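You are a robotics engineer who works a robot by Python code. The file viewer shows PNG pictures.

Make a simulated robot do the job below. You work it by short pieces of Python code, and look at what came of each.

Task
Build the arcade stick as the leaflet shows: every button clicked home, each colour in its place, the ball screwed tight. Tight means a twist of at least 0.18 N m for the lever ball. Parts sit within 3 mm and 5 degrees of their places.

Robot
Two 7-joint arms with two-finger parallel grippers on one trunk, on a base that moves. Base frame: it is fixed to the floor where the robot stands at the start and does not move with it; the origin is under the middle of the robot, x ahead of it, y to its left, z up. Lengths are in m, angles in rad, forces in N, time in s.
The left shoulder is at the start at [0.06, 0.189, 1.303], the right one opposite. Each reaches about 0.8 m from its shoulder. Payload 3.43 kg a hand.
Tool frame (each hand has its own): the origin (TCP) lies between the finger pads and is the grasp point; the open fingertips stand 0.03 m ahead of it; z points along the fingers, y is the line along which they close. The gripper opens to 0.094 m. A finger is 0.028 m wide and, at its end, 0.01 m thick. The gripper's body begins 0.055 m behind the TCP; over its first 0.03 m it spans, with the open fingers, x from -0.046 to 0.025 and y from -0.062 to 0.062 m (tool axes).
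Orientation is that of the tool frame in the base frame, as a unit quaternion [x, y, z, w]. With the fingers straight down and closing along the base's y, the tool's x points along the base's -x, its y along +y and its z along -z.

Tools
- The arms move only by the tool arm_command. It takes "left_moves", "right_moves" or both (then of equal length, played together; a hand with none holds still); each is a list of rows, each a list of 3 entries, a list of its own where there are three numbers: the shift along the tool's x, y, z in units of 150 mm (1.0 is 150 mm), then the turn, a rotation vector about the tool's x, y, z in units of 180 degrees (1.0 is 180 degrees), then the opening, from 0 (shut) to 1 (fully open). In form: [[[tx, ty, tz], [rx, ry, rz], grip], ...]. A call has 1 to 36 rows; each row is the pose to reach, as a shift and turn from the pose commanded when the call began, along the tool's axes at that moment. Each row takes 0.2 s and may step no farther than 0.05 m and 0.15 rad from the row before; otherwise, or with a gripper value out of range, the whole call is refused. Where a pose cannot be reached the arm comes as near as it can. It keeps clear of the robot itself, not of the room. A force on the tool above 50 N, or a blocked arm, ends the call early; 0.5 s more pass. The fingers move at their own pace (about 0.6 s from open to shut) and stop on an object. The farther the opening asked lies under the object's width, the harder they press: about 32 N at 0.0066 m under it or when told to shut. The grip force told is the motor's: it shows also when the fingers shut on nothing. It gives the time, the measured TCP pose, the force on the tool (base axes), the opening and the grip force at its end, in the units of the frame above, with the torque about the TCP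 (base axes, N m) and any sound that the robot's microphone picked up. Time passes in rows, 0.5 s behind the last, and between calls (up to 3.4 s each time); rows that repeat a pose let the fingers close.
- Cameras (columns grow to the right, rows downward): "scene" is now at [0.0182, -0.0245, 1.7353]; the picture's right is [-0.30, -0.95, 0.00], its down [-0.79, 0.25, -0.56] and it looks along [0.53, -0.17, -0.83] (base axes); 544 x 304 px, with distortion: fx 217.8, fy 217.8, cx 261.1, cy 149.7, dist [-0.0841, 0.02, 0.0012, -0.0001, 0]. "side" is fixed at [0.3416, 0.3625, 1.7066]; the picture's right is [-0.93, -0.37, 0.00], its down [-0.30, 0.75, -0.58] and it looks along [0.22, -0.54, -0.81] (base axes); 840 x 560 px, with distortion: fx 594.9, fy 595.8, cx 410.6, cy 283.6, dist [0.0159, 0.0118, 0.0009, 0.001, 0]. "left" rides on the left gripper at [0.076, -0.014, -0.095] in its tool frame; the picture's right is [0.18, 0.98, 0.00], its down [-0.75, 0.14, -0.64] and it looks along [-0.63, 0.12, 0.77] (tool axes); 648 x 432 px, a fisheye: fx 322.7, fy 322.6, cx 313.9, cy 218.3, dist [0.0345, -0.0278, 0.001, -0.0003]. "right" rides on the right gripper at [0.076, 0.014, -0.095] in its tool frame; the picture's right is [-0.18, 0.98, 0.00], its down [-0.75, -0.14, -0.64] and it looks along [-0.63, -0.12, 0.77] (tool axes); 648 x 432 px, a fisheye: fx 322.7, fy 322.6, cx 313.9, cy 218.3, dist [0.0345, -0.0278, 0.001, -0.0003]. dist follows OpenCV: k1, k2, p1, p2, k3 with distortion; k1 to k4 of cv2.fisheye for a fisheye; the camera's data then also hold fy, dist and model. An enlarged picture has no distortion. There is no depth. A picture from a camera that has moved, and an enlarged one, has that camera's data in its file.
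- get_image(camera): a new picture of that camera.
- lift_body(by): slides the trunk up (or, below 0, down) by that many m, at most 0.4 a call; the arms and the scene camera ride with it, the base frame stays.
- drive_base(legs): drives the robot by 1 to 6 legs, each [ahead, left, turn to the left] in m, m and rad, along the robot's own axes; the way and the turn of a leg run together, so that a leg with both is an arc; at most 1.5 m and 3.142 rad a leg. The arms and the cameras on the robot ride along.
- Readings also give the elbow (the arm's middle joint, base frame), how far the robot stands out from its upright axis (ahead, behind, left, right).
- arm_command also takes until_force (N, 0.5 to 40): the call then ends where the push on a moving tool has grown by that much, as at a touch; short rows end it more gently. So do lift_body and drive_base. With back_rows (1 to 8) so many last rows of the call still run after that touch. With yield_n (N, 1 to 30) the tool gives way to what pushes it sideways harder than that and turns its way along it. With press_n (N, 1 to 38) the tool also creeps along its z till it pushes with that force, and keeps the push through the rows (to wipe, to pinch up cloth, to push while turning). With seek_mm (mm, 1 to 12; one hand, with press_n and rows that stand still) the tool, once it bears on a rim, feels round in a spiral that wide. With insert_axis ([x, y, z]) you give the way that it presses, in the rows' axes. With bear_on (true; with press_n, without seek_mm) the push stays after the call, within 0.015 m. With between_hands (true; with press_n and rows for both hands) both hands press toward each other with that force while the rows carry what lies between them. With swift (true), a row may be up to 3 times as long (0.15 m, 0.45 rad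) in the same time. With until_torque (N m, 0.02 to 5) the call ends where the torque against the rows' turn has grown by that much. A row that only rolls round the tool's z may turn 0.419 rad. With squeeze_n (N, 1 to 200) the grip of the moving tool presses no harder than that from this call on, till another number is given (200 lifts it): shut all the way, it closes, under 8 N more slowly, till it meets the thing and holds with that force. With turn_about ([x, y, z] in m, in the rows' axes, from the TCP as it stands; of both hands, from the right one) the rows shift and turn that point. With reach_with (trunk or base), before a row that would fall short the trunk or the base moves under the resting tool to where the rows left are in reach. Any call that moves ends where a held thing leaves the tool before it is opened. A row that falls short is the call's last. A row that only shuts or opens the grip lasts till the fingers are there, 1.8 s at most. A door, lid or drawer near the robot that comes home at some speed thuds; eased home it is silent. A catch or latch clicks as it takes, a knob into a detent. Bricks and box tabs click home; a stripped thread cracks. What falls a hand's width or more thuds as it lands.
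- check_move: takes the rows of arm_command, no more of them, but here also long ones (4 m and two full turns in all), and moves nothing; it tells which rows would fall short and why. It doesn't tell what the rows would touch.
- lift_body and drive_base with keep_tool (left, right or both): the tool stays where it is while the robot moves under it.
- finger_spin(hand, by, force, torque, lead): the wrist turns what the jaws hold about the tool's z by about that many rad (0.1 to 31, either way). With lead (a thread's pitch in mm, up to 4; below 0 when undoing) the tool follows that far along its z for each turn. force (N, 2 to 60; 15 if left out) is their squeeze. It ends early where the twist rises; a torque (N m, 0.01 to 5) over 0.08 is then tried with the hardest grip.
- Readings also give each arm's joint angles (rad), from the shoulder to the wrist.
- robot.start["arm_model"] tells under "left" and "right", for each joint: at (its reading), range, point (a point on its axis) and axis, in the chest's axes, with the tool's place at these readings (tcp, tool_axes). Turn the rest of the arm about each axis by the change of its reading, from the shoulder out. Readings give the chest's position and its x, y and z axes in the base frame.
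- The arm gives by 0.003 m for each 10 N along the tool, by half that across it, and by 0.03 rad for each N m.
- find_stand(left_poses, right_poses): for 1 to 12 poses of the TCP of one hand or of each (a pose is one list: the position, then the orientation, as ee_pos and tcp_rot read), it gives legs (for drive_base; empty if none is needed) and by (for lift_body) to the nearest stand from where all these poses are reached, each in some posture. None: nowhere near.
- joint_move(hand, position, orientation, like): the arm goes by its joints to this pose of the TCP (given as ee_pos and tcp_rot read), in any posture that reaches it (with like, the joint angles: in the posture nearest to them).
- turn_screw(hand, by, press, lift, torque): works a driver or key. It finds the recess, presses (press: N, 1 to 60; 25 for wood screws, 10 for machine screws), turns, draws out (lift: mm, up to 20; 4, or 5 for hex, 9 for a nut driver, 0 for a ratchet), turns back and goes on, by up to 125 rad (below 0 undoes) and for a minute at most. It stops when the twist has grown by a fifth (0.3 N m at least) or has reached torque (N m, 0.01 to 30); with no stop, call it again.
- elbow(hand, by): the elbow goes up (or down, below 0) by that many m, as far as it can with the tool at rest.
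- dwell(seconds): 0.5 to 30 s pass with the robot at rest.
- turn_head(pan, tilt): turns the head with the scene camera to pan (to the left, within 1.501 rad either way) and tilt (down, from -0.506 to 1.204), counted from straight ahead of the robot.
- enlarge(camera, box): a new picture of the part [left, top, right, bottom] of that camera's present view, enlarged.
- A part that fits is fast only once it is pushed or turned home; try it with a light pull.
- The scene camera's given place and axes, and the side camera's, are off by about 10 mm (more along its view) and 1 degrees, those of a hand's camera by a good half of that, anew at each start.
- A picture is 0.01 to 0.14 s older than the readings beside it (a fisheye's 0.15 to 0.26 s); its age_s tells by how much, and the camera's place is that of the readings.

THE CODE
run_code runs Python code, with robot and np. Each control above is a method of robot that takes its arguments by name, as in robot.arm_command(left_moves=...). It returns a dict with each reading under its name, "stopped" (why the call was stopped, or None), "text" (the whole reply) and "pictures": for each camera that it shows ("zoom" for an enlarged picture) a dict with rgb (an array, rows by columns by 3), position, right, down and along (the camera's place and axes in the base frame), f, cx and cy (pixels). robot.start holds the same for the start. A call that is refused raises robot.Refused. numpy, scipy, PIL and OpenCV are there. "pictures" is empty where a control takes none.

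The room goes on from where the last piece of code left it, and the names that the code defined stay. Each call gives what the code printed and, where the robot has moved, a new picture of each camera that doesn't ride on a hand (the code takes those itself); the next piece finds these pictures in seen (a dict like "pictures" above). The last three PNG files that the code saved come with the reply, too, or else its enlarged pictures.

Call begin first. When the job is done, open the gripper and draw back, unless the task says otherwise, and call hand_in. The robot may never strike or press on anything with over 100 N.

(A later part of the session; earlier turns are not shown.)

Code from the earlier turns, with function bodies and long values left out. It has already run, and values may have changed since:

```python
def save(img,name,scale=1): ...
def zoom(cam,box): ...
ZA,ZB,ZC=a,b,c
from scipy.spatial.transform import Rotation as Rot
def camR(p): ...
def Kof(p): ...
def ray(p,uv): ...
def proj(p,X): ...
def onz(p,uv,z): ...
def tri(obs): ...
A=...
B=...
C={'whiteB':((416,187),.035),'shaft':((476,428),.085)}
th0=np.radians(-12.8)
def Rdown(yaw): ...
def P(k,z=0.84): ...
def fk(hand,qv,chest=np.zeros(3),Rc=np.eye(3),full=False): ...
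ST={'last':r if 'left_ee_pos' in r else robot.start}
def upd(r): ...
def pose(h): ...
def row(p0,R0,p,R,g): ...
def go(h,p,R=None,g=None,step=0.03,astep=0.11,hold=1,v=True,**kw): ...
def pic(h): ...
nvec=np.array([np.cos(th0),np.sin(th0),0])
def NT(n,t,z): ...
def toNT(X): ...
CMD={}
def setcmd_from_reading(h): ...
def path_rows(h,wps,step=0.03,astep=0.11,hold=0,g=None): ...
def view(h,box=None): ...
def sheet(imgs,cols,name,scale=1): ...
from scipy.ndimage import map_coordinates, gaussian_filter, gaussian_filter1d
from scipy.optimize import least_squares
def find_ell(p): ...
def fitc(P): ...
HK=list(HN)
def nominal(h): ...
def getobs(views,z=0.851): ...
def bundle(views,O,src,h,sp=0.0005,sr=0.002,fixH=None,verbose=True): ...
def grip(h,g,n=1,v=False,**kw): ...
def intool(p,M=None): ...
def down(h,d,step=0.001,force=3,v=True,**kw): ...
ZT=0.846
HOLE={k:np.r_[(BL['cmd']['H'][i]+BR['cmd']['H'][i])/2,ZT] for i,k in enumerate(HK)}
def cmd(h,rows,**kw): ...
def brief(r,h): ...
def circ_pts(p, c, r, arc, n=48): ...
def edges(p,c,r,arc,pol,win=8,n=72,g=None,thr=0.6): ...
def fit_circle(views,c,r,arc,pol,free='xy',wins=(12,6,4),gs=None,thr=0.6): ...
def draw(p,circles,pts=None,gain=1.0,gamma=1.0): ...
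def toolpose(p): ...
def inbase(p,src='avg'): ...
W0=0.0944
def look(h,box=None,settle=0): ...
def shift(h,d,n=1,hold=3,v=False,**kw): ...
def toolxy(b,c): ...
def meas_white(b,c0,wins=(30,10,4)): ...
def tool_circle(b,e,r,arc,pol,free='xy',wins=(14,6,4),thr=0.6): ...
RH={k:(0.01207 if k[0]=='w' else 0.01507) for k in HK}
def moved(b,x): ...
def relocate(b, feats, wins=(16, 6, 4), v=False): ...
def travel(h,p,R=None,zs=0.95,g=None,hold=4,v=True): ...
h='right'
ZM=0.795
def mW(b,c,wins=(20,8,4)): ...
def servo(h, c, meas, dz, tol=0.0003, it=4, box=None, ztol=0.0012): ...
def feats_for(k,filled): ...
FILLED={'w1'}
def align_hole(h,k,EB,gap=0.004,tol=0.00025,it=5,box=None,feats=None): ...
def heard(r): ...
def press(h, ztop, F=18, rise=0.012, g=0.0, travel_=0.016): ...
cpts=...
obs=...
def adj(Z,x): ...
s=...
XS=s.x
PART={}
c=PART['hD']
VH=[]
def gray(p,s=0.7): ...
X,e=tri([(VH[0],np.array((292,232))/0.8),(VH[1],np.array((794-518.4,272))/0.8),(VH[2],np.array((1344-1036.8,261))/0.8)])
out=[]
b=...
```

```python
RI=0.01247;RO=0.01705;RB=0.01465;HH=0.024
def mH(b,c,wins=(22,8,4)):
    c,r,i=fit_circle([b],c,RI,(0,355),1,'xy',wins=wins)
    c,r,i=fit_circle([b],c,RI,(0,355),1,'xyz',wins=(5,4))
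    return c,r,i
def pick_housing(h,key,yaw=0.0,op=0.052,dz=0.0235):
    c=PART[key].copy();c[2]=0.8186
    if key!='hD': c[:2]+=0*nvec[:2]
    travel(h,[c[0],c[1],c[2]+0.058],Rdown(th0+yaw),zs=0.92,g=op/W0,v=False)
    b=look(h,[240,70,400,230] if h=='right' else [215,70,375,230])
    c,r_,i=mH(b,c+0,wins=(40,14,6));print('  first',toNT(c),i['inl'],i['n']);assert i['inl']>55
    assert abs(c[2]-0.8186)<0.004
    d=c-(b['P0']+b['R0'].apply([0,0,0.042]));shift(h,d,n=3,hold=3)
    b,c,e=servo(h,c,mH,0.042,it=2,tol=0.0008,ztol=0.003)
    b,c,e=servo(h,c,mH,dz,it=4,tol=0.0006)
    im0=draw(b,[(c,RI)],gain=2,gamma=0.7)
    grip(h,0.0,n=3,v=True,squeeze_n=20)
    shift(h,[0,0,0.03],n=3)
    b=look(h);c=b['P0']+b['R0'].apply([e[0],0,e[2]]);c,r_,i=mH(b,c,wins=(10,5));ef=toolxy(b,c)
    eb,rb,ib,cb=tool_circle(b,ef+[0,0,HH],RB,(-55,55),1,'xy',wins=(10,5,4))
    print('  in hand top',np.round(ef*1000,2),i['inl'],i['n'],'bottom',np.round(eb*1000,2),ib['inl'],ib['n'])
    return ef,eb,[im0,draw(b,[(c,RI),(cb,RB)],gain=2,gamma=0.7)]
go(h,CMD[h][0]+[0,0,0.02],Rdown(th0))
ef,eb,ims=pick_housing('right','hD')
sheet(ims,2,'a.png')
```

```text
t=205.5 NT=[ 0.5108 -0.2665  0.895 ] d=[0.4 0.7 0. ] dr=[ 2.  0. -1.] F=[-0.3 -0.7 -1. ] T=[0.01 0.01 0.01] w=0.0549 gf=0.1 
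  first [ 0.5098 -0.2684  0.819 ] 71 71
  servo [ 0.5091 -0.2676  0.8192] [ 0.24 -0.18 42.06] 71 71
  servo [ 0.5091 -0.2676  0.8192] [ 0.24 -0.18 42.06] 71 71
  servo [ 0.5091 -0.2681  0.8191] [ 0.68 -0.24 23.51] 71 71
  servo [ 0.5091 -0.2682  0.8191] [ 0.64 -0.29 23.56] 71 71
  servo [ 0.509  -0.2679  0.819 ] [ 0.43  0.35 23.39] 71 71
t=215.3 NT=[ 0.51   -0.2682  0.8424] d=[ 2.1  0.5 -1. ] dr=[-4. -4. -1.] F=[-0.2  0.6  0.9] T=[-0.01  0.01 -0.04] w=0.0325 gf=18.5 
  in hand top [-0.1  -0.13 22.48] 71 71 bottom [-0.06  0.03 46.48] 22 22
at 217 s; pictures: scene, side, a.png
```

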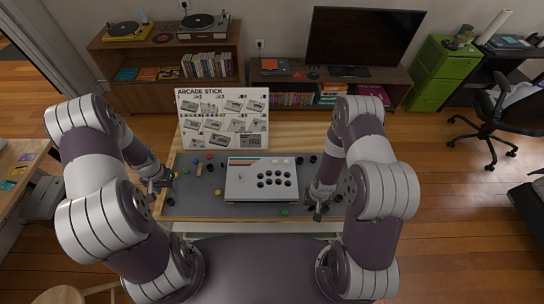

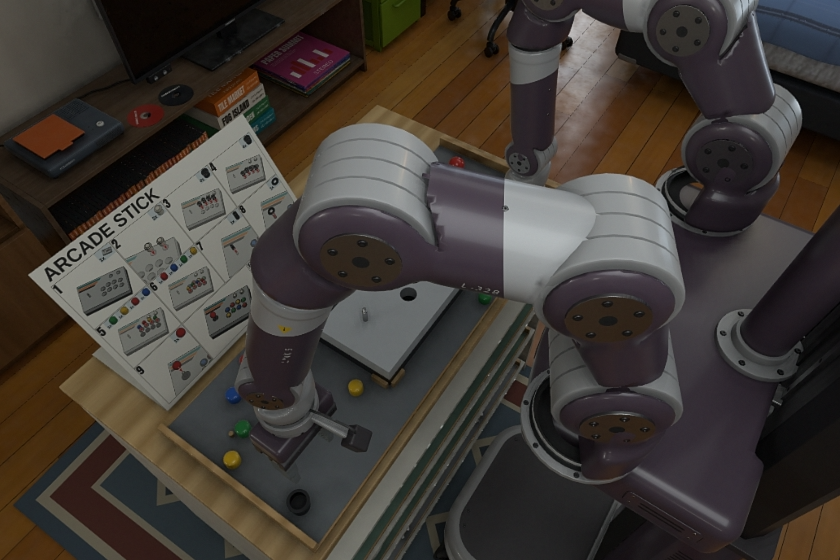

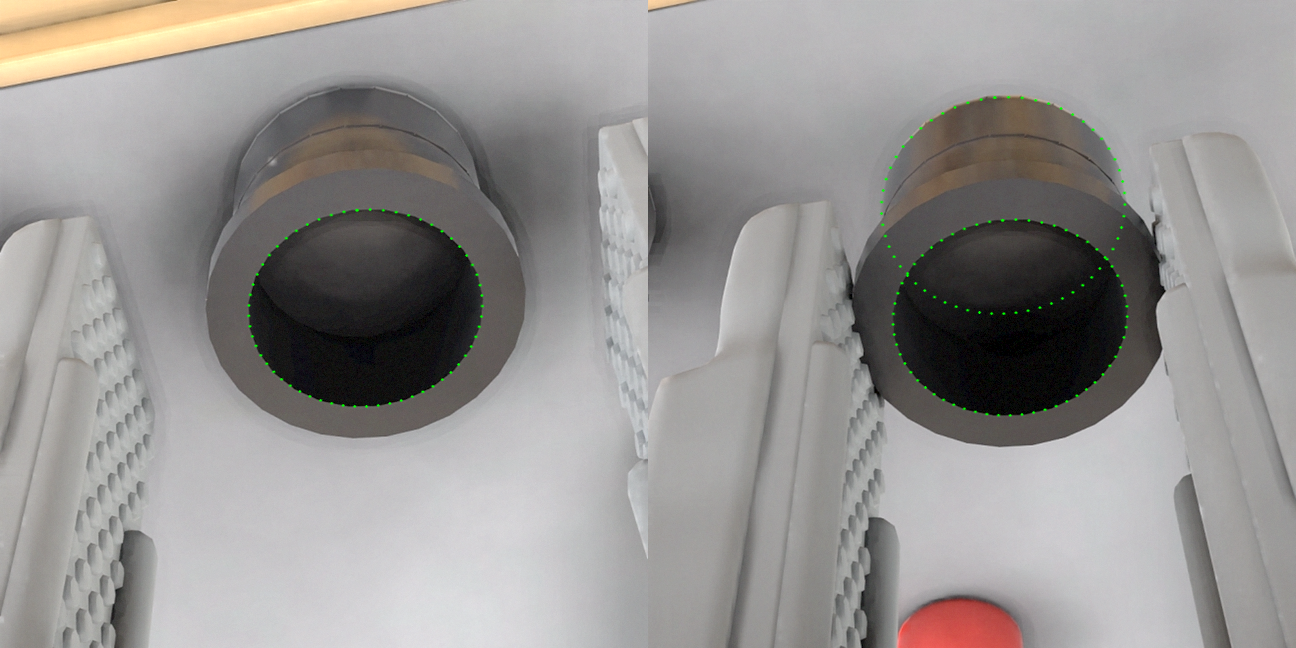

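```python
ZF=0.8495
def feats_for(k,filled):
    F=[]
    for m in HK:
        if m==k: continue
        if m not in filled: F.append((HOLE[m],RH[m],(0,360),1))
        elif m[0]!='w' and m not in CAPPED: F.append((np.r_[HOLE[m][:2],ZF],RI,(0,360),1))
    return F
CAPPED=set()
def insert_housing(h,k,eb,yaw=0.0):
    travel(h,HOLE[k]+[0,0,eb[2]+0.012],Rdown(th0+yaw),zs=0.93 if h=='right' else 0.96,v=False)
    b,c,pb=align_hole(h,k,eb,gap=0.0045,tol=0.0003)
    im=draw(b,[(c,RH[k]),(pb,RB,(255,0,0))],gain=1.6,gamma=0.8)
    d=b['P0'][2]-0.883
    r=down(h,d,0.0008,5)
    return r,im
r,im=insert_housing(h,'b4',eb)
b=look(h,settle=0.5);brief(ST['last'],h)
sheet([im,draw(b,[],gain=1.6,gamma=0.8)],2,'a.png')
```

```text
reloc [-0.12  0.71  0.9 ] -5.6 inl 243 244
  err mm [-3.1  -0.93 -7.71] hole vs map [ 0.   -0.02  0.  ] 24 24 F [-1.1, -0.5, -0.5]
   reloc [1.29 0.91 0.39] -4.9 inl 216 217
  err mm [ 0.37 -0.09  0.28] hole vs map [ 0.   -0.01  0.  ] 24 24 F [0.4, -0.5, 0.5]
   reloc [1.16 0.89 0.39] -4.9 inl 216 217
  err mm [ 0.52 -0.07  0.28] hole vs map [-0. -0.  0.] 24 24 F [-0.3, -0.1, -0.4]
   reloc [1.15 0.89 0.39] -4.9 inl 216 217
  err mm [ 0.52 -0.07  0.28] hole vs map [-0.  0.  0.] 24 24 F [0.4, 0.1, 0.2]
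   reloc [0.14 0.55 1.17] -5.2 inl 218 219
  err mm [-0.44  0.35 -0.42] hole vs map [ 0.01 -0.    0.  ] 24 24 F [0.2, 0.3, -0.9]
t=227.3 NT=[ 0.6505 -0.1809  0.8815] d=[-0.   2.2 -0.9] dr=[-2. -4. -1.] F=[-0.  -0.3 -0.5] T=[-0.01 -0.01  0.  ] w=0.0325 gf=19.1 
t=227.8 NT=[ 0.6505 -0.1809  0.8815] d=[-0.   2.2 -0.9] dr=[-2. -4. -1.] F=[-0.4  0.3  0.3] T=[ 0.02 -0.01  0.02] w=0.0325 gf=19.0
at 228 s; pictures: scene, side, a.png
```

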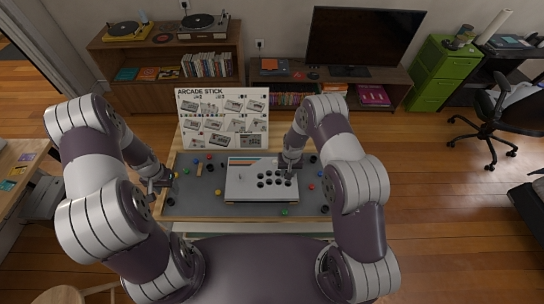

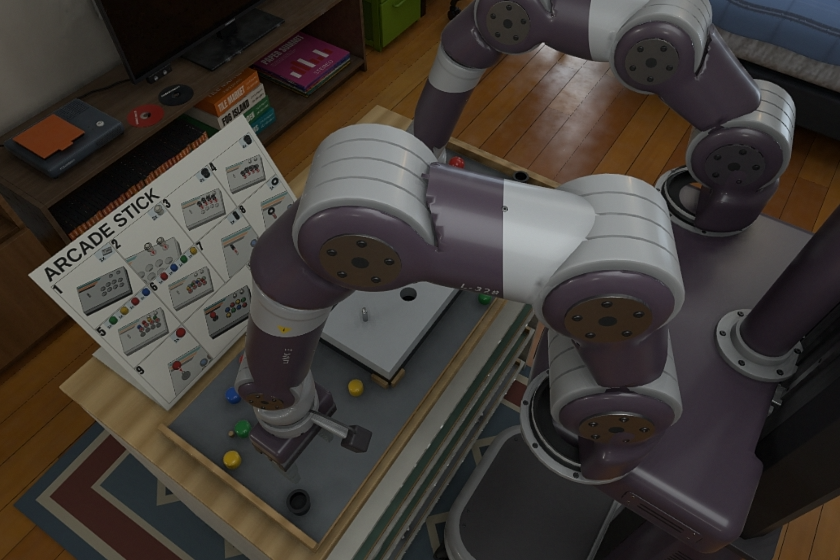

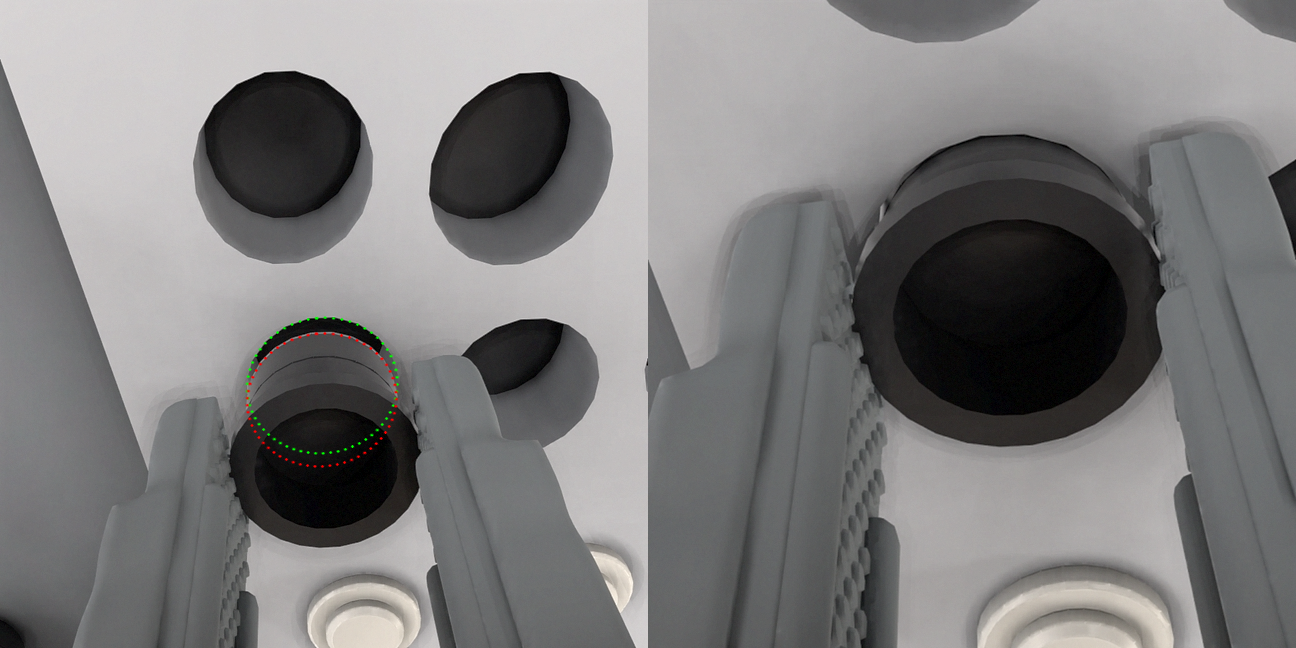

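```python
def seat_height(h,k,b=None,z0=0.851,wins=(25,8,4)):
    if b is None:
        b=look(h,[200,30,420,250] if h=='left' else [220,30,440,250]);b=relocate(b,feats_for(k,FILLED))
    c,r_,i=fit_circle([b],np.r_[HOLE[k][:2],z0],RI,(0,355),1,'xy',wins=wins)
    c,r_,i=fit_circle([b],c,RI,(0,355),1,'xyz',wins=(5,4))
    c2,r2,i2=fit_circle([b],np.r_[HOLE[k][:2],c[2]],RI,(0,355),1,'zr',wins=(6,4))
    print('  seat',k,'off',np.round(toNT(c-HOLE[k])*1000,2),i['inl'],i['n'],' centred: z',round((c2[2]-ZT)*1000,2),'r',round(r2*1000,2))
    return b,c
grip(h,0.042/W0,n=2,v=True)
shift(h,[0,0,0.012],n=2)
b,c=seat_height(h,'b4');im0=draw(b,[(c,RI)],gain=1.6,gamma=0.8)
r=press(h,c[2],g=0.014/W0)
shift(h,[0,0,0.9-CMD[h][0][2]],n=2,hold=0);grip(h,0.045/W0,n=4)
b,c=seat_height(h,'b4');sheet([im0,draw(b,[(c,RI)],gain=1.6,gamma=0.8)],2,'a.png')
```

```text
t=228.6 NT=[ 0.6519 -0.182   0.8801] d=[ 1.3  1.  -2.3] dr=[0. 0. 1.] F=[-0.3 -0.1 -0.2] T=[0.   0.   0.04] w=0.0423 gf=0.0 
  seat b4 off [0.08 0.47 3.51] 71 71  centred: z 3.56 r 12.41
t=236.2 NT=[ 0.6522 -0.1825  0.8803] d=[1.7 0.5 0. ] dr=[2. 2. 1.] F=[ 0.2 -0.4  0. ] T=[-0.02 -0.    0.  ] w=0.0139 gf=0.6 stopped in row 14 (right hand): touch heard: snap
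  seat b4 off [ 0.24 -0.04  3.61] 71 71  centred: z 4.04 r 12.43
at 238 s; pictures: scene, side, a.png
```

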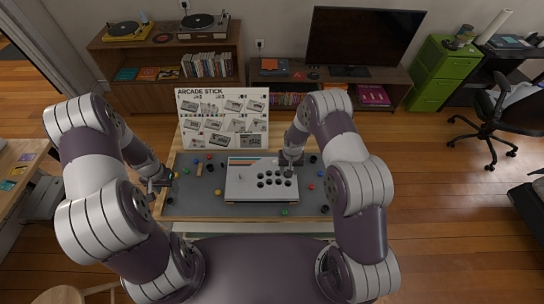

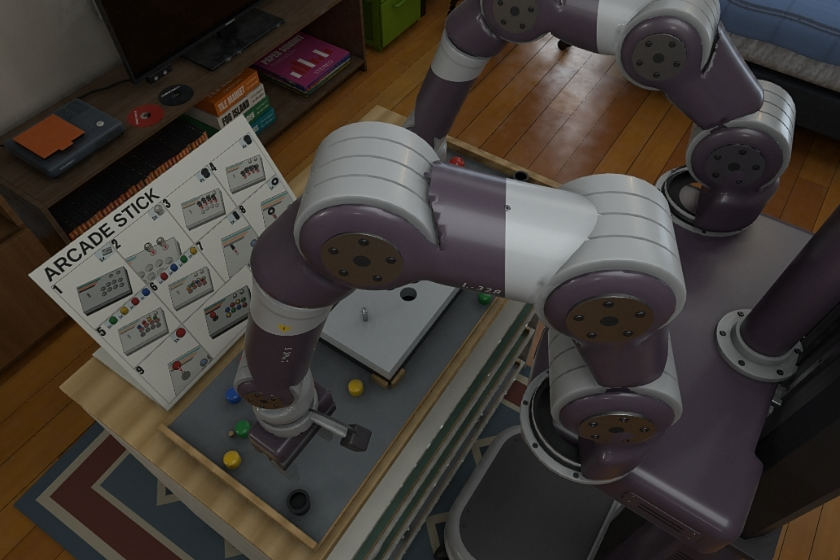

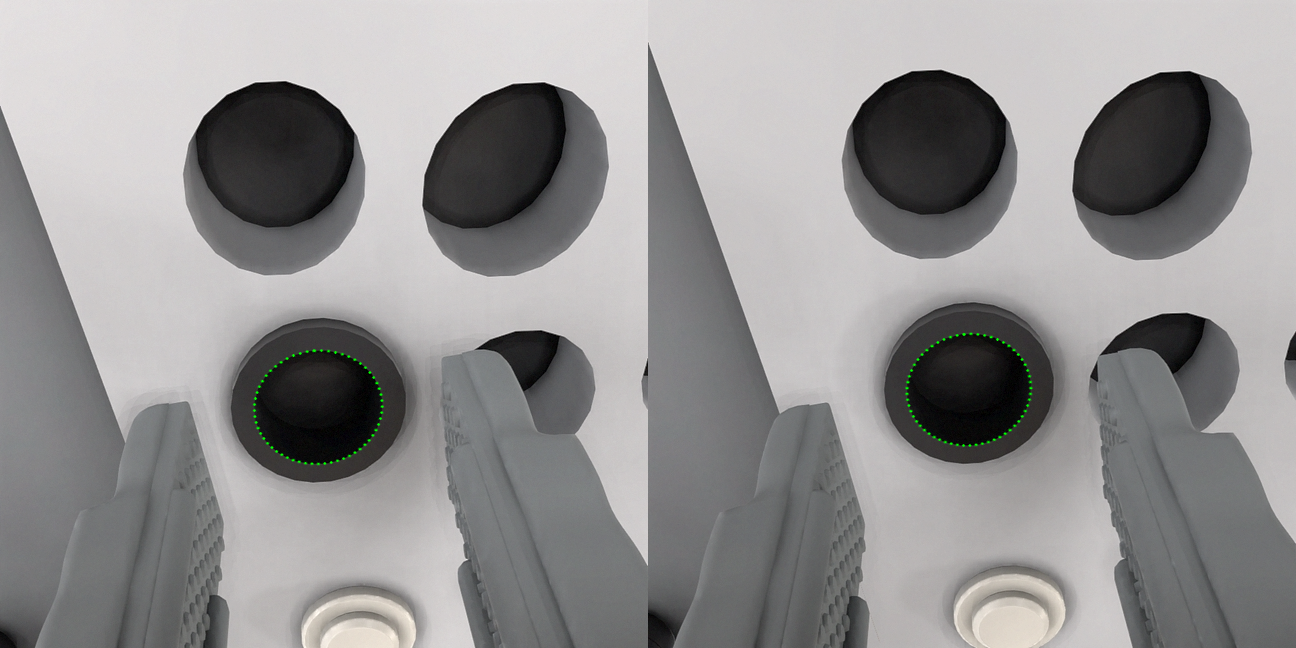

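```python
ZF=0.850;RI=0.01243;FILLED.add('b4');SNAP={'w1':1,'w2':1,'b4':1}
def finish_housing(h,k):
    grip(h,0.041/W0,n=2)
    shift(h,[0,0,0.012],n=2)
    b,c=seat_height(h,k);im0=draw(b,[(c,RI)],gain=1.6,gamma=0.8)
    assert abs(c[2]-ZF)<0.002 and np.hypot(*(c-HOLE[k])[:2])<0.0015,'not seated'
    d=(HOLE[k]-b['P0'])*[1,1,0];shift(h,d,hold=0)
    r=press(h,ZF,g=0.014/W0);SNAP[k]=heard(r)
    shift(h,[0,0,0.9-CMD[h][0][2]],n=2,hold=0);grip(h,0.045/W0,n=4)
    b,c=seat_height(h,k);FILLED.add(k)
    return draw(b,[(c,RI)],gain=1.6,gamma=0.8)
def do_housing(h,key,k,yaw=0.0):
    ef,eb,ims=pick_housing(h,key,yaw)
    save(ims[1],'a.png')
    assert np.hypot(*(ef-eb)[:2])<0.0009 and np.hypot(*ef[:2])<0.002,'in-hand pose odd'
    r,im=insert_housing(h,k,eb)
    if r['stopped']:
        b=look(h);sheet([ims[1],im,draw(b,[],gain=1.6,gamma=0.8)],3,'a.png',0.8);print('STOPPED on insertion');return False
    im2=finish_housing(h,k)
    sheet([ims[1],im,im2],3,'a.png',0.8);return True
do_housing('right','hC','b3')
```

```text
first [ 0.5117 -0.3334  0.82  ] 71 71
  servo [ 0.5123 -0.3332  0.8191] [-0.23 -0.16 41.45] 71 71
  servo [ 0.5123 -0.3332  0.8191] [-0.23 -0.16 41.45] 71 71
  servo [ 0.513  -0.333   0.8194] [ 0.26  0.21 23.79] 71 71
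t=245.8 NT=[ 0.5115 -0.3335  0.843 ] d=[-0.2  0.1 -1.5] dr=[ 0.  0. -1.] F=[-0.1 -0.   0.1] T=[-0.02 -0.05 -0.01] w=0.0328 gf=18.9 
  in hand top [-0.4  -0.14 23.63] 71 71 bottom [-0.22 -0.07 47.63] 22 22
   reloc [0.6  0.25 0.47] -5.3 inl 354 358
  err mm [-2.7  -0.75 -6.64] hole vs map [-0.01 -0.01  0.  ] 24 24 F [0.7, 0.8, 0.4]
   reloc [-0.05  0.37  0.22] -5.7 inl 342 346
  err mm [ 0.6  -1.1  -0.14] hole vs map [-0.02  0.04  0.  ] 23 24 F [0.6, -1.0, -0.5]
   reloc [0.68 0.88 0.99] -3.5 inl 340 341
  err mm [-0.32  0.25  0.21] hole vs map [-0.02  0.01  0.  ] 24 24 F [0.8, 0.0, -0.5]
   reloc [0.54 0.96 1.05] -3.5 inl 339 340
  err mm [-0.29  0.2   0.15] hole vs map [-0.02  0.01  0.  ] 24 24 F [0.4, 0.5, 0.5]
   reloc [0.52 0.65 0.5 ] -4.8 inl 343 346
  err mm [ 0.85 -0.5  -0.5 ] hole vs map [-0.02  0.05  0.  ] 24 24 F [0.8, 0.5, 0.7]
t=258.2 NT=[ 0.6588 -0.1434  0.8834] d=[1.4 0.6 0. ] dr=[ 0.  0. -1.] F=[0.9 0.6 1. ] T=[-0.   -0.04  0.01] w=0.0328 gf=18.6 
  seat b3 off [0.09 0.37 4.  ] 71 71  centred: z 4.09 r 12.42
t=267.8 NT=[ 0.662  -0.1443  0.881 ] d=[3.3 0.9 0. ] dr=[-6. -3. -3.] F=[1.9 0.4 0.8] T=[ 0.   -0.09 -0.02] w=0.014 gf=0.1 stopped in row 20 (right hand): touch heard: snap
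  seat b3 off [-0.04  0.01  4.14] 71 71  centred: z 4.06 r 12.44
at 270 s; pictures: scene, side, a.png
```

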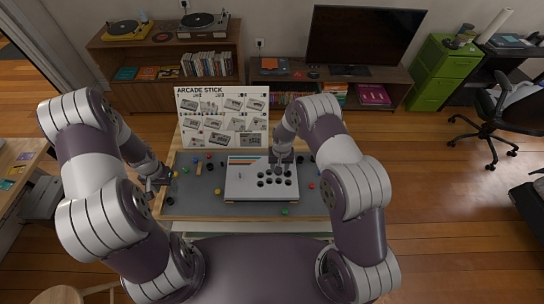

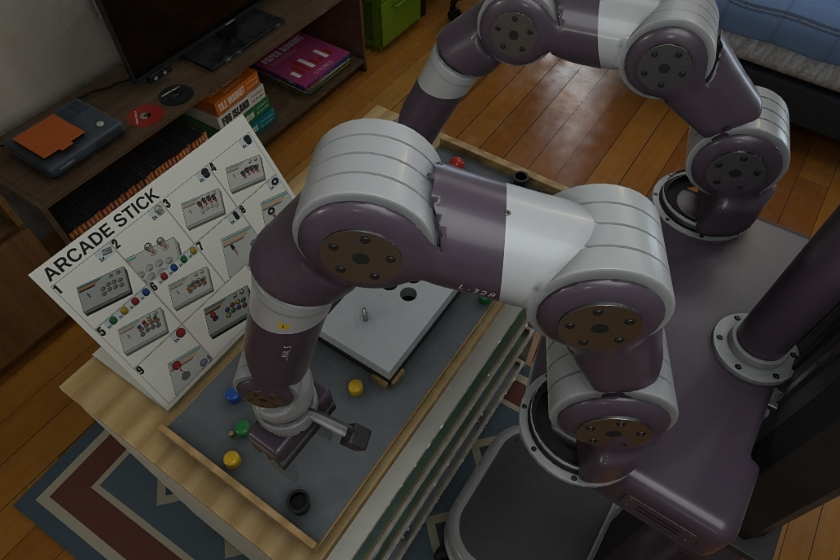

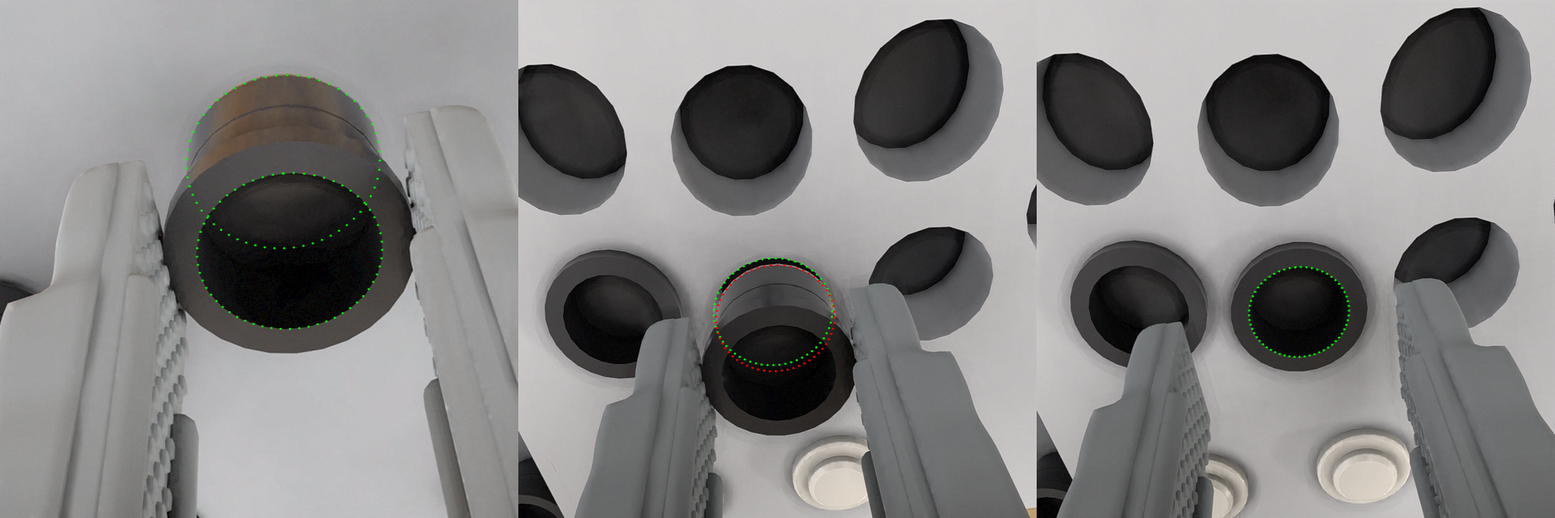

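```python
def insert_housing(h,k,eb,yaw=0.0):
    travel(h,HOLE[k]+[0,0,eb[2]+0.012],Rdown(th0+yaw),zs=0.93 if h=='right' else 0.96,v=False)
    b,c,pb=align_hole(h,k,eb,gap=0.0045,tol=0.00045,it=8)
    im=draw(b,[(c,RH[k]),(pb,RB,(255,0,0))],gain=1.6,gamma=0.8)
    d=b['P0'][2]-0.8835
    r=down(h,d,0.0008,5)
    return r,im
do_housing('right','hB','b2')
```

```text
first [ 0.5598 -0.3991  0.8192] 71 71
  servo [ 0.5596 -0.3999  0.8199] [-0.36  0.54 43.38] 71 71
  servo [ 0.5596 -0.3999  0.8199] [-0.36  0.54 43.39] 71 71
  servo [ 0.5598 -0.3997  0.8195] [-0.02 -0.44 22.37] 71 71
t=277.7 NT=[ 0.5605 -0.3998  0.8412] d=[ 2.2 -0.1 -0.8] dr=[-4. -2. -1.] F=[ 0.2  0.7 -0.4] T=[ 0.02  0.02 -0.02] w=0.0324 gf=18.6 
  in hand top [ 0.65 -0.12 21.99] 71 71 bottom [ 0.59  0.06 45.98] 22 22
   reloc [0.39 0.76 0.1 ] -5.9 inl 315 315
  err mm [ 0.42 -2.06 -6.62] hole vs map [-0.04 -0.    0.  ] 24 24 F [0.5, -0.5, -0.3]
   reloc [0.27 0.41 0.82] -4.9 inl 313 318
  err mm [-0.36 -0.01 -0.12] hole vs map [-0.03  0.01  0.  ] 24 24 F [-0.4, -0.1, 0.5]
t=287.7 NT=[ 0.6606 -0.1052  0.8844] d=[0.4 0.5 0.1] dr=[-6. -3. -1.] F=[-0.4 -0.4 -0.5] T=[-0.05  0.01 -0.01] w=0.0324 gf=18.8 
  seat b2 off [ 0.33 -0.36  4.01] 71 71  centred: z 4.67 r 12.39
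t=296.7 NT=[ 0.6585 -0.1043  0.881 ] d=[-0.1  0.8  0. ] dr=[-2. -4. -1.] F=[ 1.  -0.5  1.4] T=[-0.01 -0.02  0.  ] w=0.0134 gf=0.1 stopped in row 17 (right hand): touch heard: snap
  seat b2 off [-0.05  0.01  4.13] 70 71  centred: z 4.03 r 12.44
at 299 s; pictures: scene, side, a.png
```

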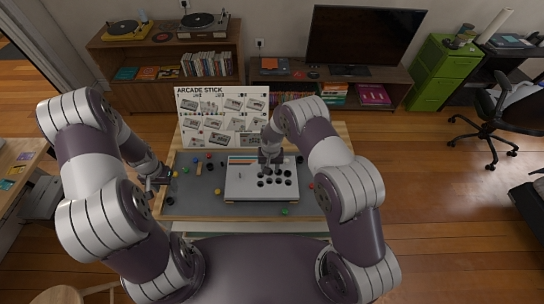

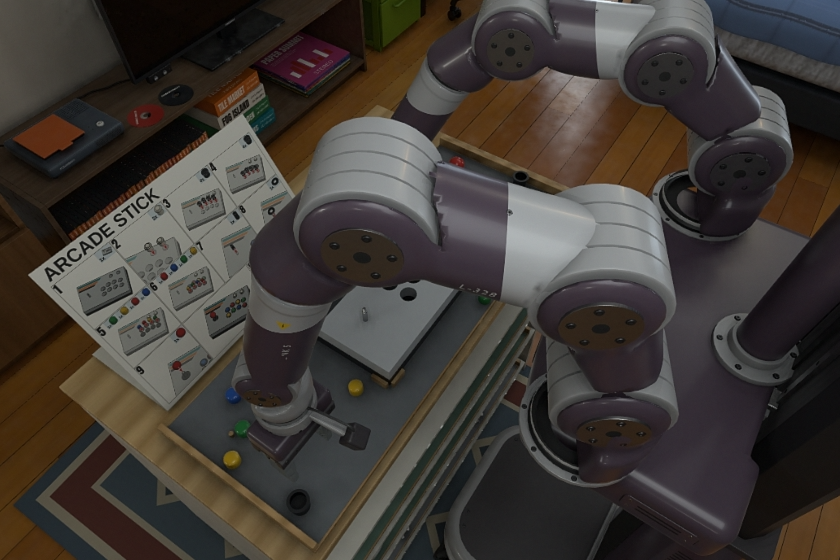

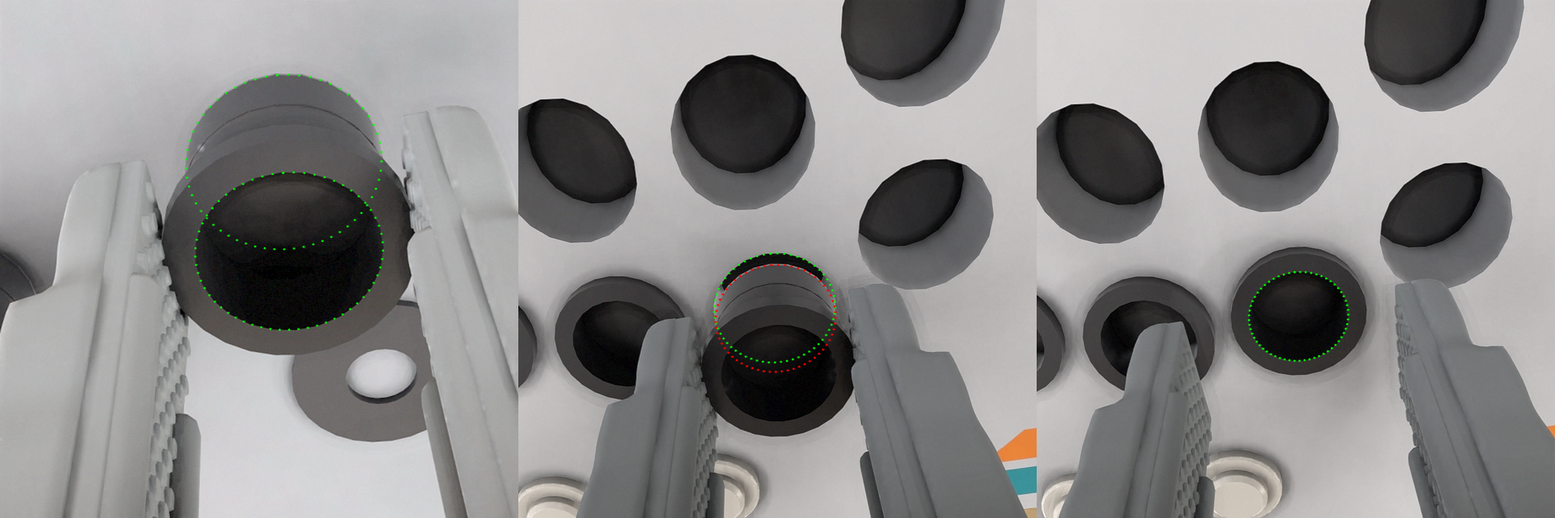

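```python
PARKR=NT(0.58,-0.38,0.94);PARKL=NT(0.55,0.26,0.96)
travel('right',PARKR,Rdown(th0),zs=0.94,hold=0)
do_housing('left','hH','b1',yaw=np.pi/2)
```

```text
t=301.4 NT=[ 0.5799 -0.3794  0.9406] d=[-0.1  0.6  0.6] dr=[ 0. -4.  3.] F=[-0.9 -0.6 -0.1] T=[-0.02 -0.02  0.  ] w=0.0443 gf=0.2 
  first [0.537  0.3088 0.8203] 71 71
  servo [0.5363 0.3068 0.8201] [ 1.1   0.91 42.69] 61 61
  servo [0.5376 0.309  0.8203] [-1.01 -0.14 42.51] 63 63
  servo [0.5376 0.309  0.8203] [-1.02 -0.14 42.53] 63 63
  servo [0.5373 0.3084 0.8199] [ 0.01 -0.41 22.14] 58 58
  servo [0.5377 0.3084 0.8199] [-0.43  0.08 24.15] 56 56
t=311.6 NT=[0.5384 0.3079 0.845 ] d=[1.8 0.7 8.9] dr=[ 1.  4. -8.] F=[-0.3 -0.8  0.8] T=[-0.02 -0.01 -0.01] w=0.0332 gf=18.6 
  in hand top [-0.58 -0.17 24.18] 62 62 bottom [-0.51 -0.21 48.18] 22 22
   reloc [ 0.92 -0.39 -0.91] 5.3 inl 221 221
  err mm [ -2.98  -0.53 -16.52] hole vs map [ 0.01 -0.02  0.  ] 24 24 F [-0.5, -1.6, 0.1]
   reloc [ 1.43  0.76 -0.48] 4.3 inl 203 206
  err mm [ 0.51 -0.84 -0.73] hole vs map [-0.01  0.04  0.  ] 22 24 F [-0.7, 0.4, -0.6]
   reloc [ 1.35  0.86 -0.91] 4.3 inl 202 206
  err mm [ 0.59 -0.94 -0.3 ] hole vs map [-0.02  0.05  0.  ] 23 24 F [-0.1, -0.4, 0.3]
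   reloc [ 0.93  0.58 -0.4 ] 5.2 inl 207 209
  err mm [-0.25 -0.17 -0.5 ] hole vs map [ 0.01 -0.    0.  ] 23 24 F [0.2, 0.5, 0.1]
t=325.8 NT=[ 0.6436 -0.0677  0.8835] d=[0.4 0.9 9.5] dr=[2. 2. 1.] F=[0.2 0.  0. ] T=[0.02 0.01 0.  ] w=0.0332 gf=18.5 
  seat b1 off [-0.43  0.25  4.07] 71 71  centred: z 3.35 r 12.54
t=335.7 NT=[ 0.6432 -0.0679  0.8821] d=[-0.1  0.5 13.1] dr=[ 2. -2.  1.] F=[2.  0.7 6.8] T=[-0.01  0.01  0.01] w=0.0142 gf=0.1  heard: snap
  seat b1 off [ 0.   -0.01  4.06] 71 71  centred: z 4.07 r 12.43
at 338 s; pictures: scene, side, a.png
```

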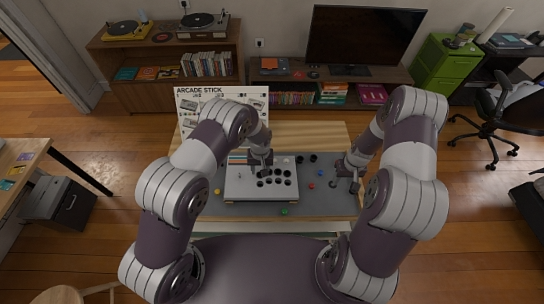

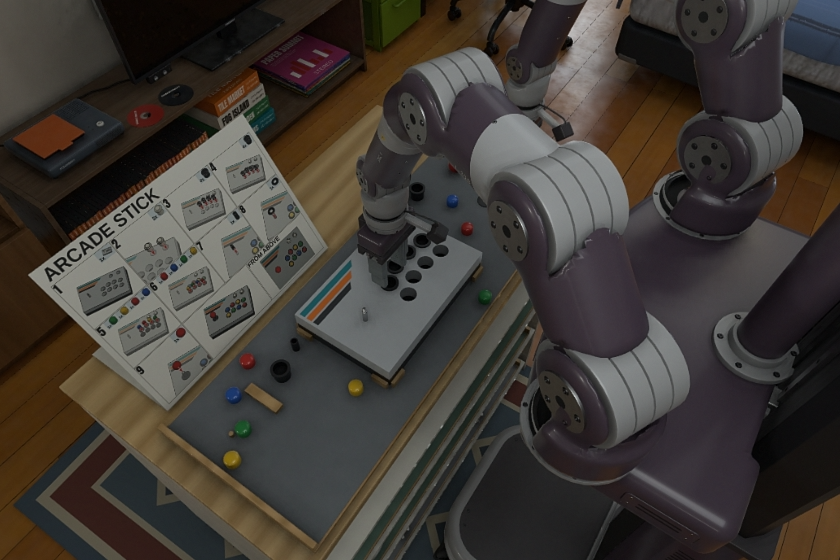

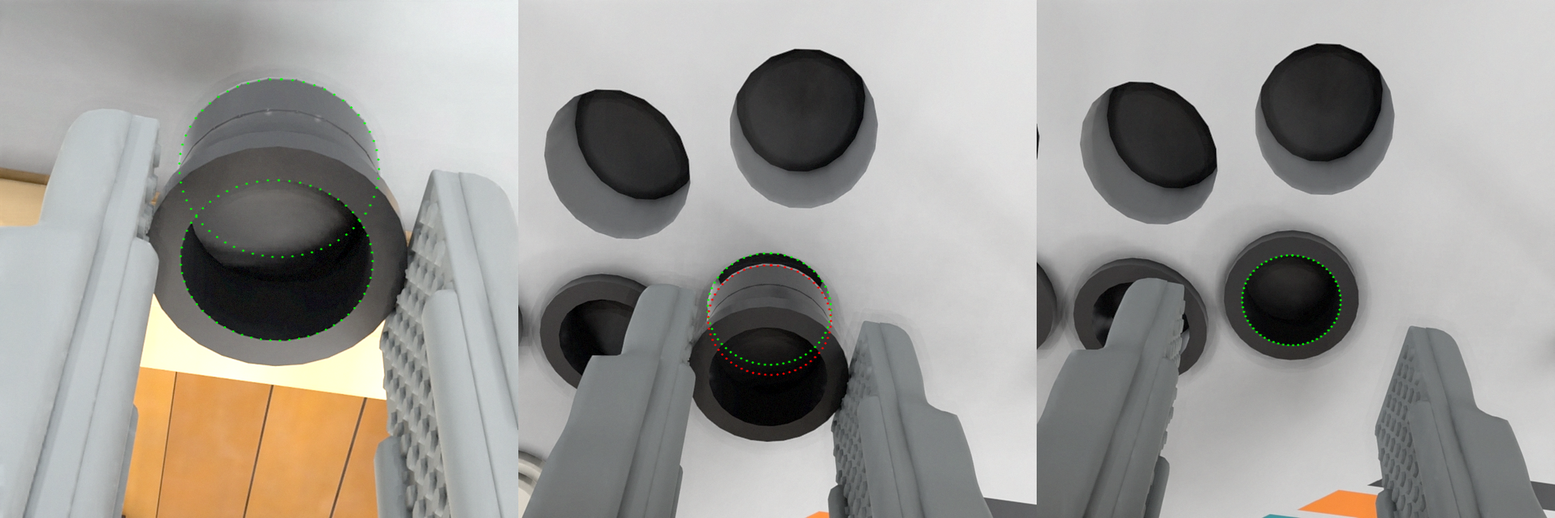

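```python
def sync(h):
    pm,Rm=pose(h);pc,Rc=CMD[h];d=pm-pc
    if abs(d[2])>0.002: pc=np.r_[pc[:2],pm[2]]
    if np.hypot(*d[:2])>0.005: pc=np.r_[pm[:2],pc[2]]
    CMD[h]=(pc,Rc)
_travel=travel
def travel(h,*a,**k):
    sync(h);return _travel(h,*a,**k)
def press(h,ztop,F=18,rise=0.012,g=0.0,travel_=0.016):
    sync(h);z0=ztop+0.031
    shift(h,[0,0,z0+rise-CMD[h][0][2]],n=2,hold=0)
    grip(h,g,n=2)
    shift(h,[0,0,-(rise-0.004)],n=2,hold=1)
    return down(h,travel_,0.0007,F)
travel('left',NT(0.645,-0.067,0.95),zs=0.95,hold=0)
travel('left',NT(0.68,0.15,0.95),zs=0.95,hold=0)
do_housing('left','hG','f1',yaw=np.pi/2)
```

```text
t=338.9 NT=[ 0.645  -0.0664  0.9486] d=[ 0.   0.6 -1.4] dr=[2. 2. 1.] F=[ 0.4  0.7 -0.2] T=[0. 0. 0.] w=0.0448 gf=0.1 
t=340.9 NT=[0.6813 0.1491 0.9481] d=[ 1.3 -0.9 -1.9] dr=[-0.  2.  1.] F=[0.3 0.3 0.1] T=[-0.02  0.04 -0.01] w=0.0448 gf=0.0 
  first [0.7046 0.1633 0.8201] 71 71
  servo [0.7046 0.1624 0.8208] [ 0.57 -0.51 41.43] 71 71
  servo [0.7046 0.1624 0.8208] [ 0.59 -0.51 41.4 ] 71 71
  servo [0.7049 0.163  0.8209] [-0.21  0.07 23.46] 68 68
t=349.2 NT=[0.7056 0.1623 0.8437] d=[ 1.9  1.1 -1.6] dr=[5. 3. 1.] F=[ 0.1 -0.8  0.6] T=[-0.01 -0.01  0.  ] w=0.0324 gf=18.8 
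  in hand top [ 0.36 -0.19 22.89] 71 71 bottom [ 0.45 -0.19 46.89] 22 22
   reloc [ 1.    1.32 -1.15] 5.8 inl 102 115
  err mm [-0.39 -2.9  -5.64] hole vs map [-0.   -0.06  0.  ] 24 24 F [-0.5, -0.1, -0.6]
   reloc [ 1.08  1.36 -0.5 ] 4.9 inl 104 110
  err mm [-1.16  0.54 -0.07] hole vs map [-0.01 -0.03  0.  ] 23 24 F [0.7, 0.6, -0.2]
   reloc [ 0.53  0.68 -0.62] 7.0 inl 109 113
  err mm [ 0.29  0.09 -0.12] hole vs map [-0.   -0.08  0.  ] 23 23 F [-0.7, 0.3, -0.6]
t=361.1 NT=[ 0.6031 -0.0677  0.8848] d=[ 0.2  1.8 -0.4] dr=[ 4. -4.  1.] F=[ 0.8 -0.1 -0.3] T=[ 0.01 -0.03  0.03] w=0.0324 gf=19.2 
  seat f1 off [-0.48 -0.64  3.94] 71 71  centred: z 2.86 r 12.62
t=370.0 NT=[ 0.6035 -0.0686  0.8812] d=[ 1.3 -0.2  0. ] dr=[ 0. -2.  3.] F=[1.  1.  1.9] T=[-0.02 -0.08  0.01] w=0.0141 gf=0.0 stopped in row 14 (left hand): touch heard: snap
  seat f1 off [ 0.   -0.05  3.99] 71 71  centred: z 3.99 r 12.43
at 372 s; pictures: scene, side, a.png
```

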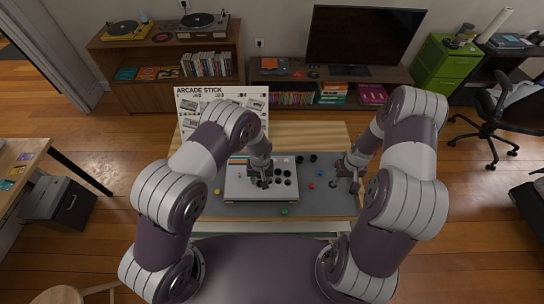

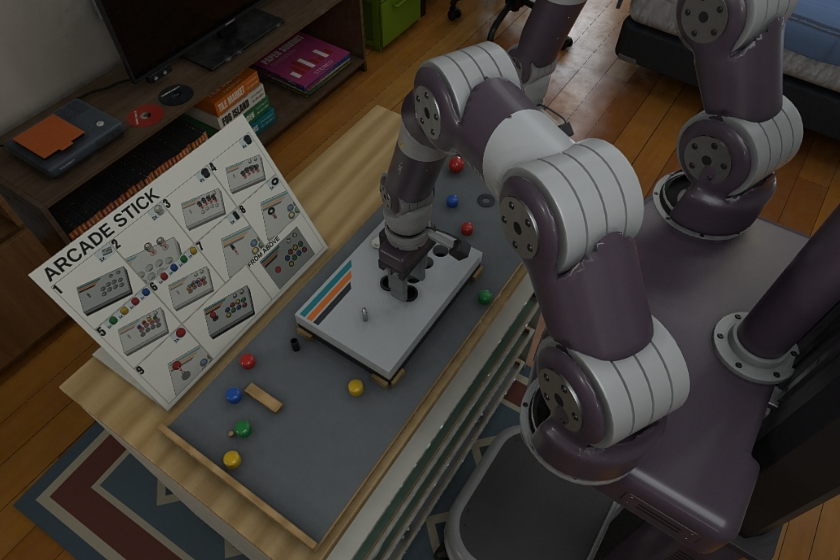

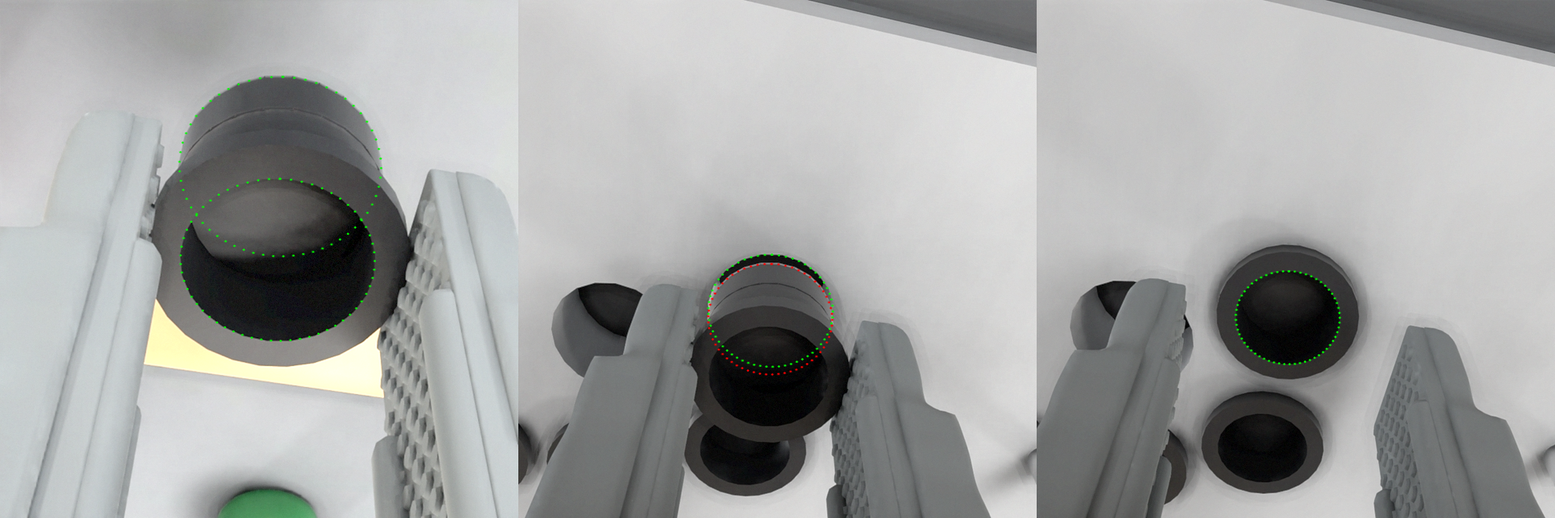

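```python
travel('left',PARKL,Rdown(th0),zs=0.96,hold=0)
do_housing('right','hE','f2')
```

```text
t=374.9 NT=[0.5495 0.2608 0.9612] d=[-0.5  0.8  1.2] dr=[ 2.  0. -1.] F=[-0.  -1.1 -0.1] T=[ 0.01  0.   -0.01] w=0.0446 gf=0.0 
  first [ 0.7545 -0.3157  0.8195] 71 71
  servo [ 0.7544 -0.3161  0.82  ] [ 0.1   1.45 41.66] 71 71
  servo [ 0.7538 -0.3158  0.8198] [-0.23  0.04 42.45] 71 71
  servo [ 0.7538 -0.3158  0.8199] [-0.22  0.05 42.43] 71 71
  servo [ 0.7537 -0.316   0.8199] [ 0.86  1.52 22.2 ] 71 71
  servo [ 0.755  -0.3166  0.8198] [-0.33 -0.93 25.03] 71 71
  servo [ 0.7539 -0.3155  0.8193] [-0.05 -0.09 22.53] 71 71
t=384.5 NT=[ 0.753  -0.3146  0.8417] d=[ 0.2  0.  -0.5] dr=[ 1. -6.  3.] F=[-0.2 -0.   1. ] T=[ 0.01  0.02 -0.01] w=0.0326 gf=19.1 
  in hand top [-0.1  -0.1  22.22] 71 71 bottom [-0.12 -0.21 46.22] 22 22
   reloc [ 0.09  0.85 -0.26] -5.4 inl 253 284
  err mm [-1.22 -1.03 -8.41] hole vs map [-0.02  0.04  0.  ] 24 24 F [-0.4, -0.1, 0.5]
   reloc [0.54 0.33 0.29] -3.8 inl 271 292
  err mm [0.25 0.57 1.23] hole vs map [-0.04 -0.01  0.  ] 23 24 F [0.3, 0.0, -0.4]
   reloc [ 1.26  0.32 -0.29] -5.5 inl 266 289
  err mm [ 0.09 -0.21  0.5 ] hole vs map [-0.01  0.06  0.  ] 23 24 F [0.1, 0.2, -0.3]
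t=394.9 NT=[ 0.618  -0.1044  0.885 ] d=[0.3 0.1 0.7] dr=[-2. -4.  3.] F=[-0.3  0.3 -0.5] T=[-0.   -0.03  0.03] w=0.0326 gf=18.6 
  seat f2 off [-0.43 -0.37  3.89] 71 71  centred: z 3.19 r 12.53
t=404.2 NT=[ 0.6195 -0.1052  0.8806] d=[ 1.2 -0.2  0. ] dr=[-2.  2.  1.] F=[0.3 0.5 1.9] T=[0.04 0.01 0.  ] w=0.0144 gf=0.1 stopped in row 17 (right hand): touch heard: snap
  seat f2 off [0.02 0.03 3.97] 71 71  centred: z 3.99 r 12.43
at 406 s; pictures: scene, side, a.png
```

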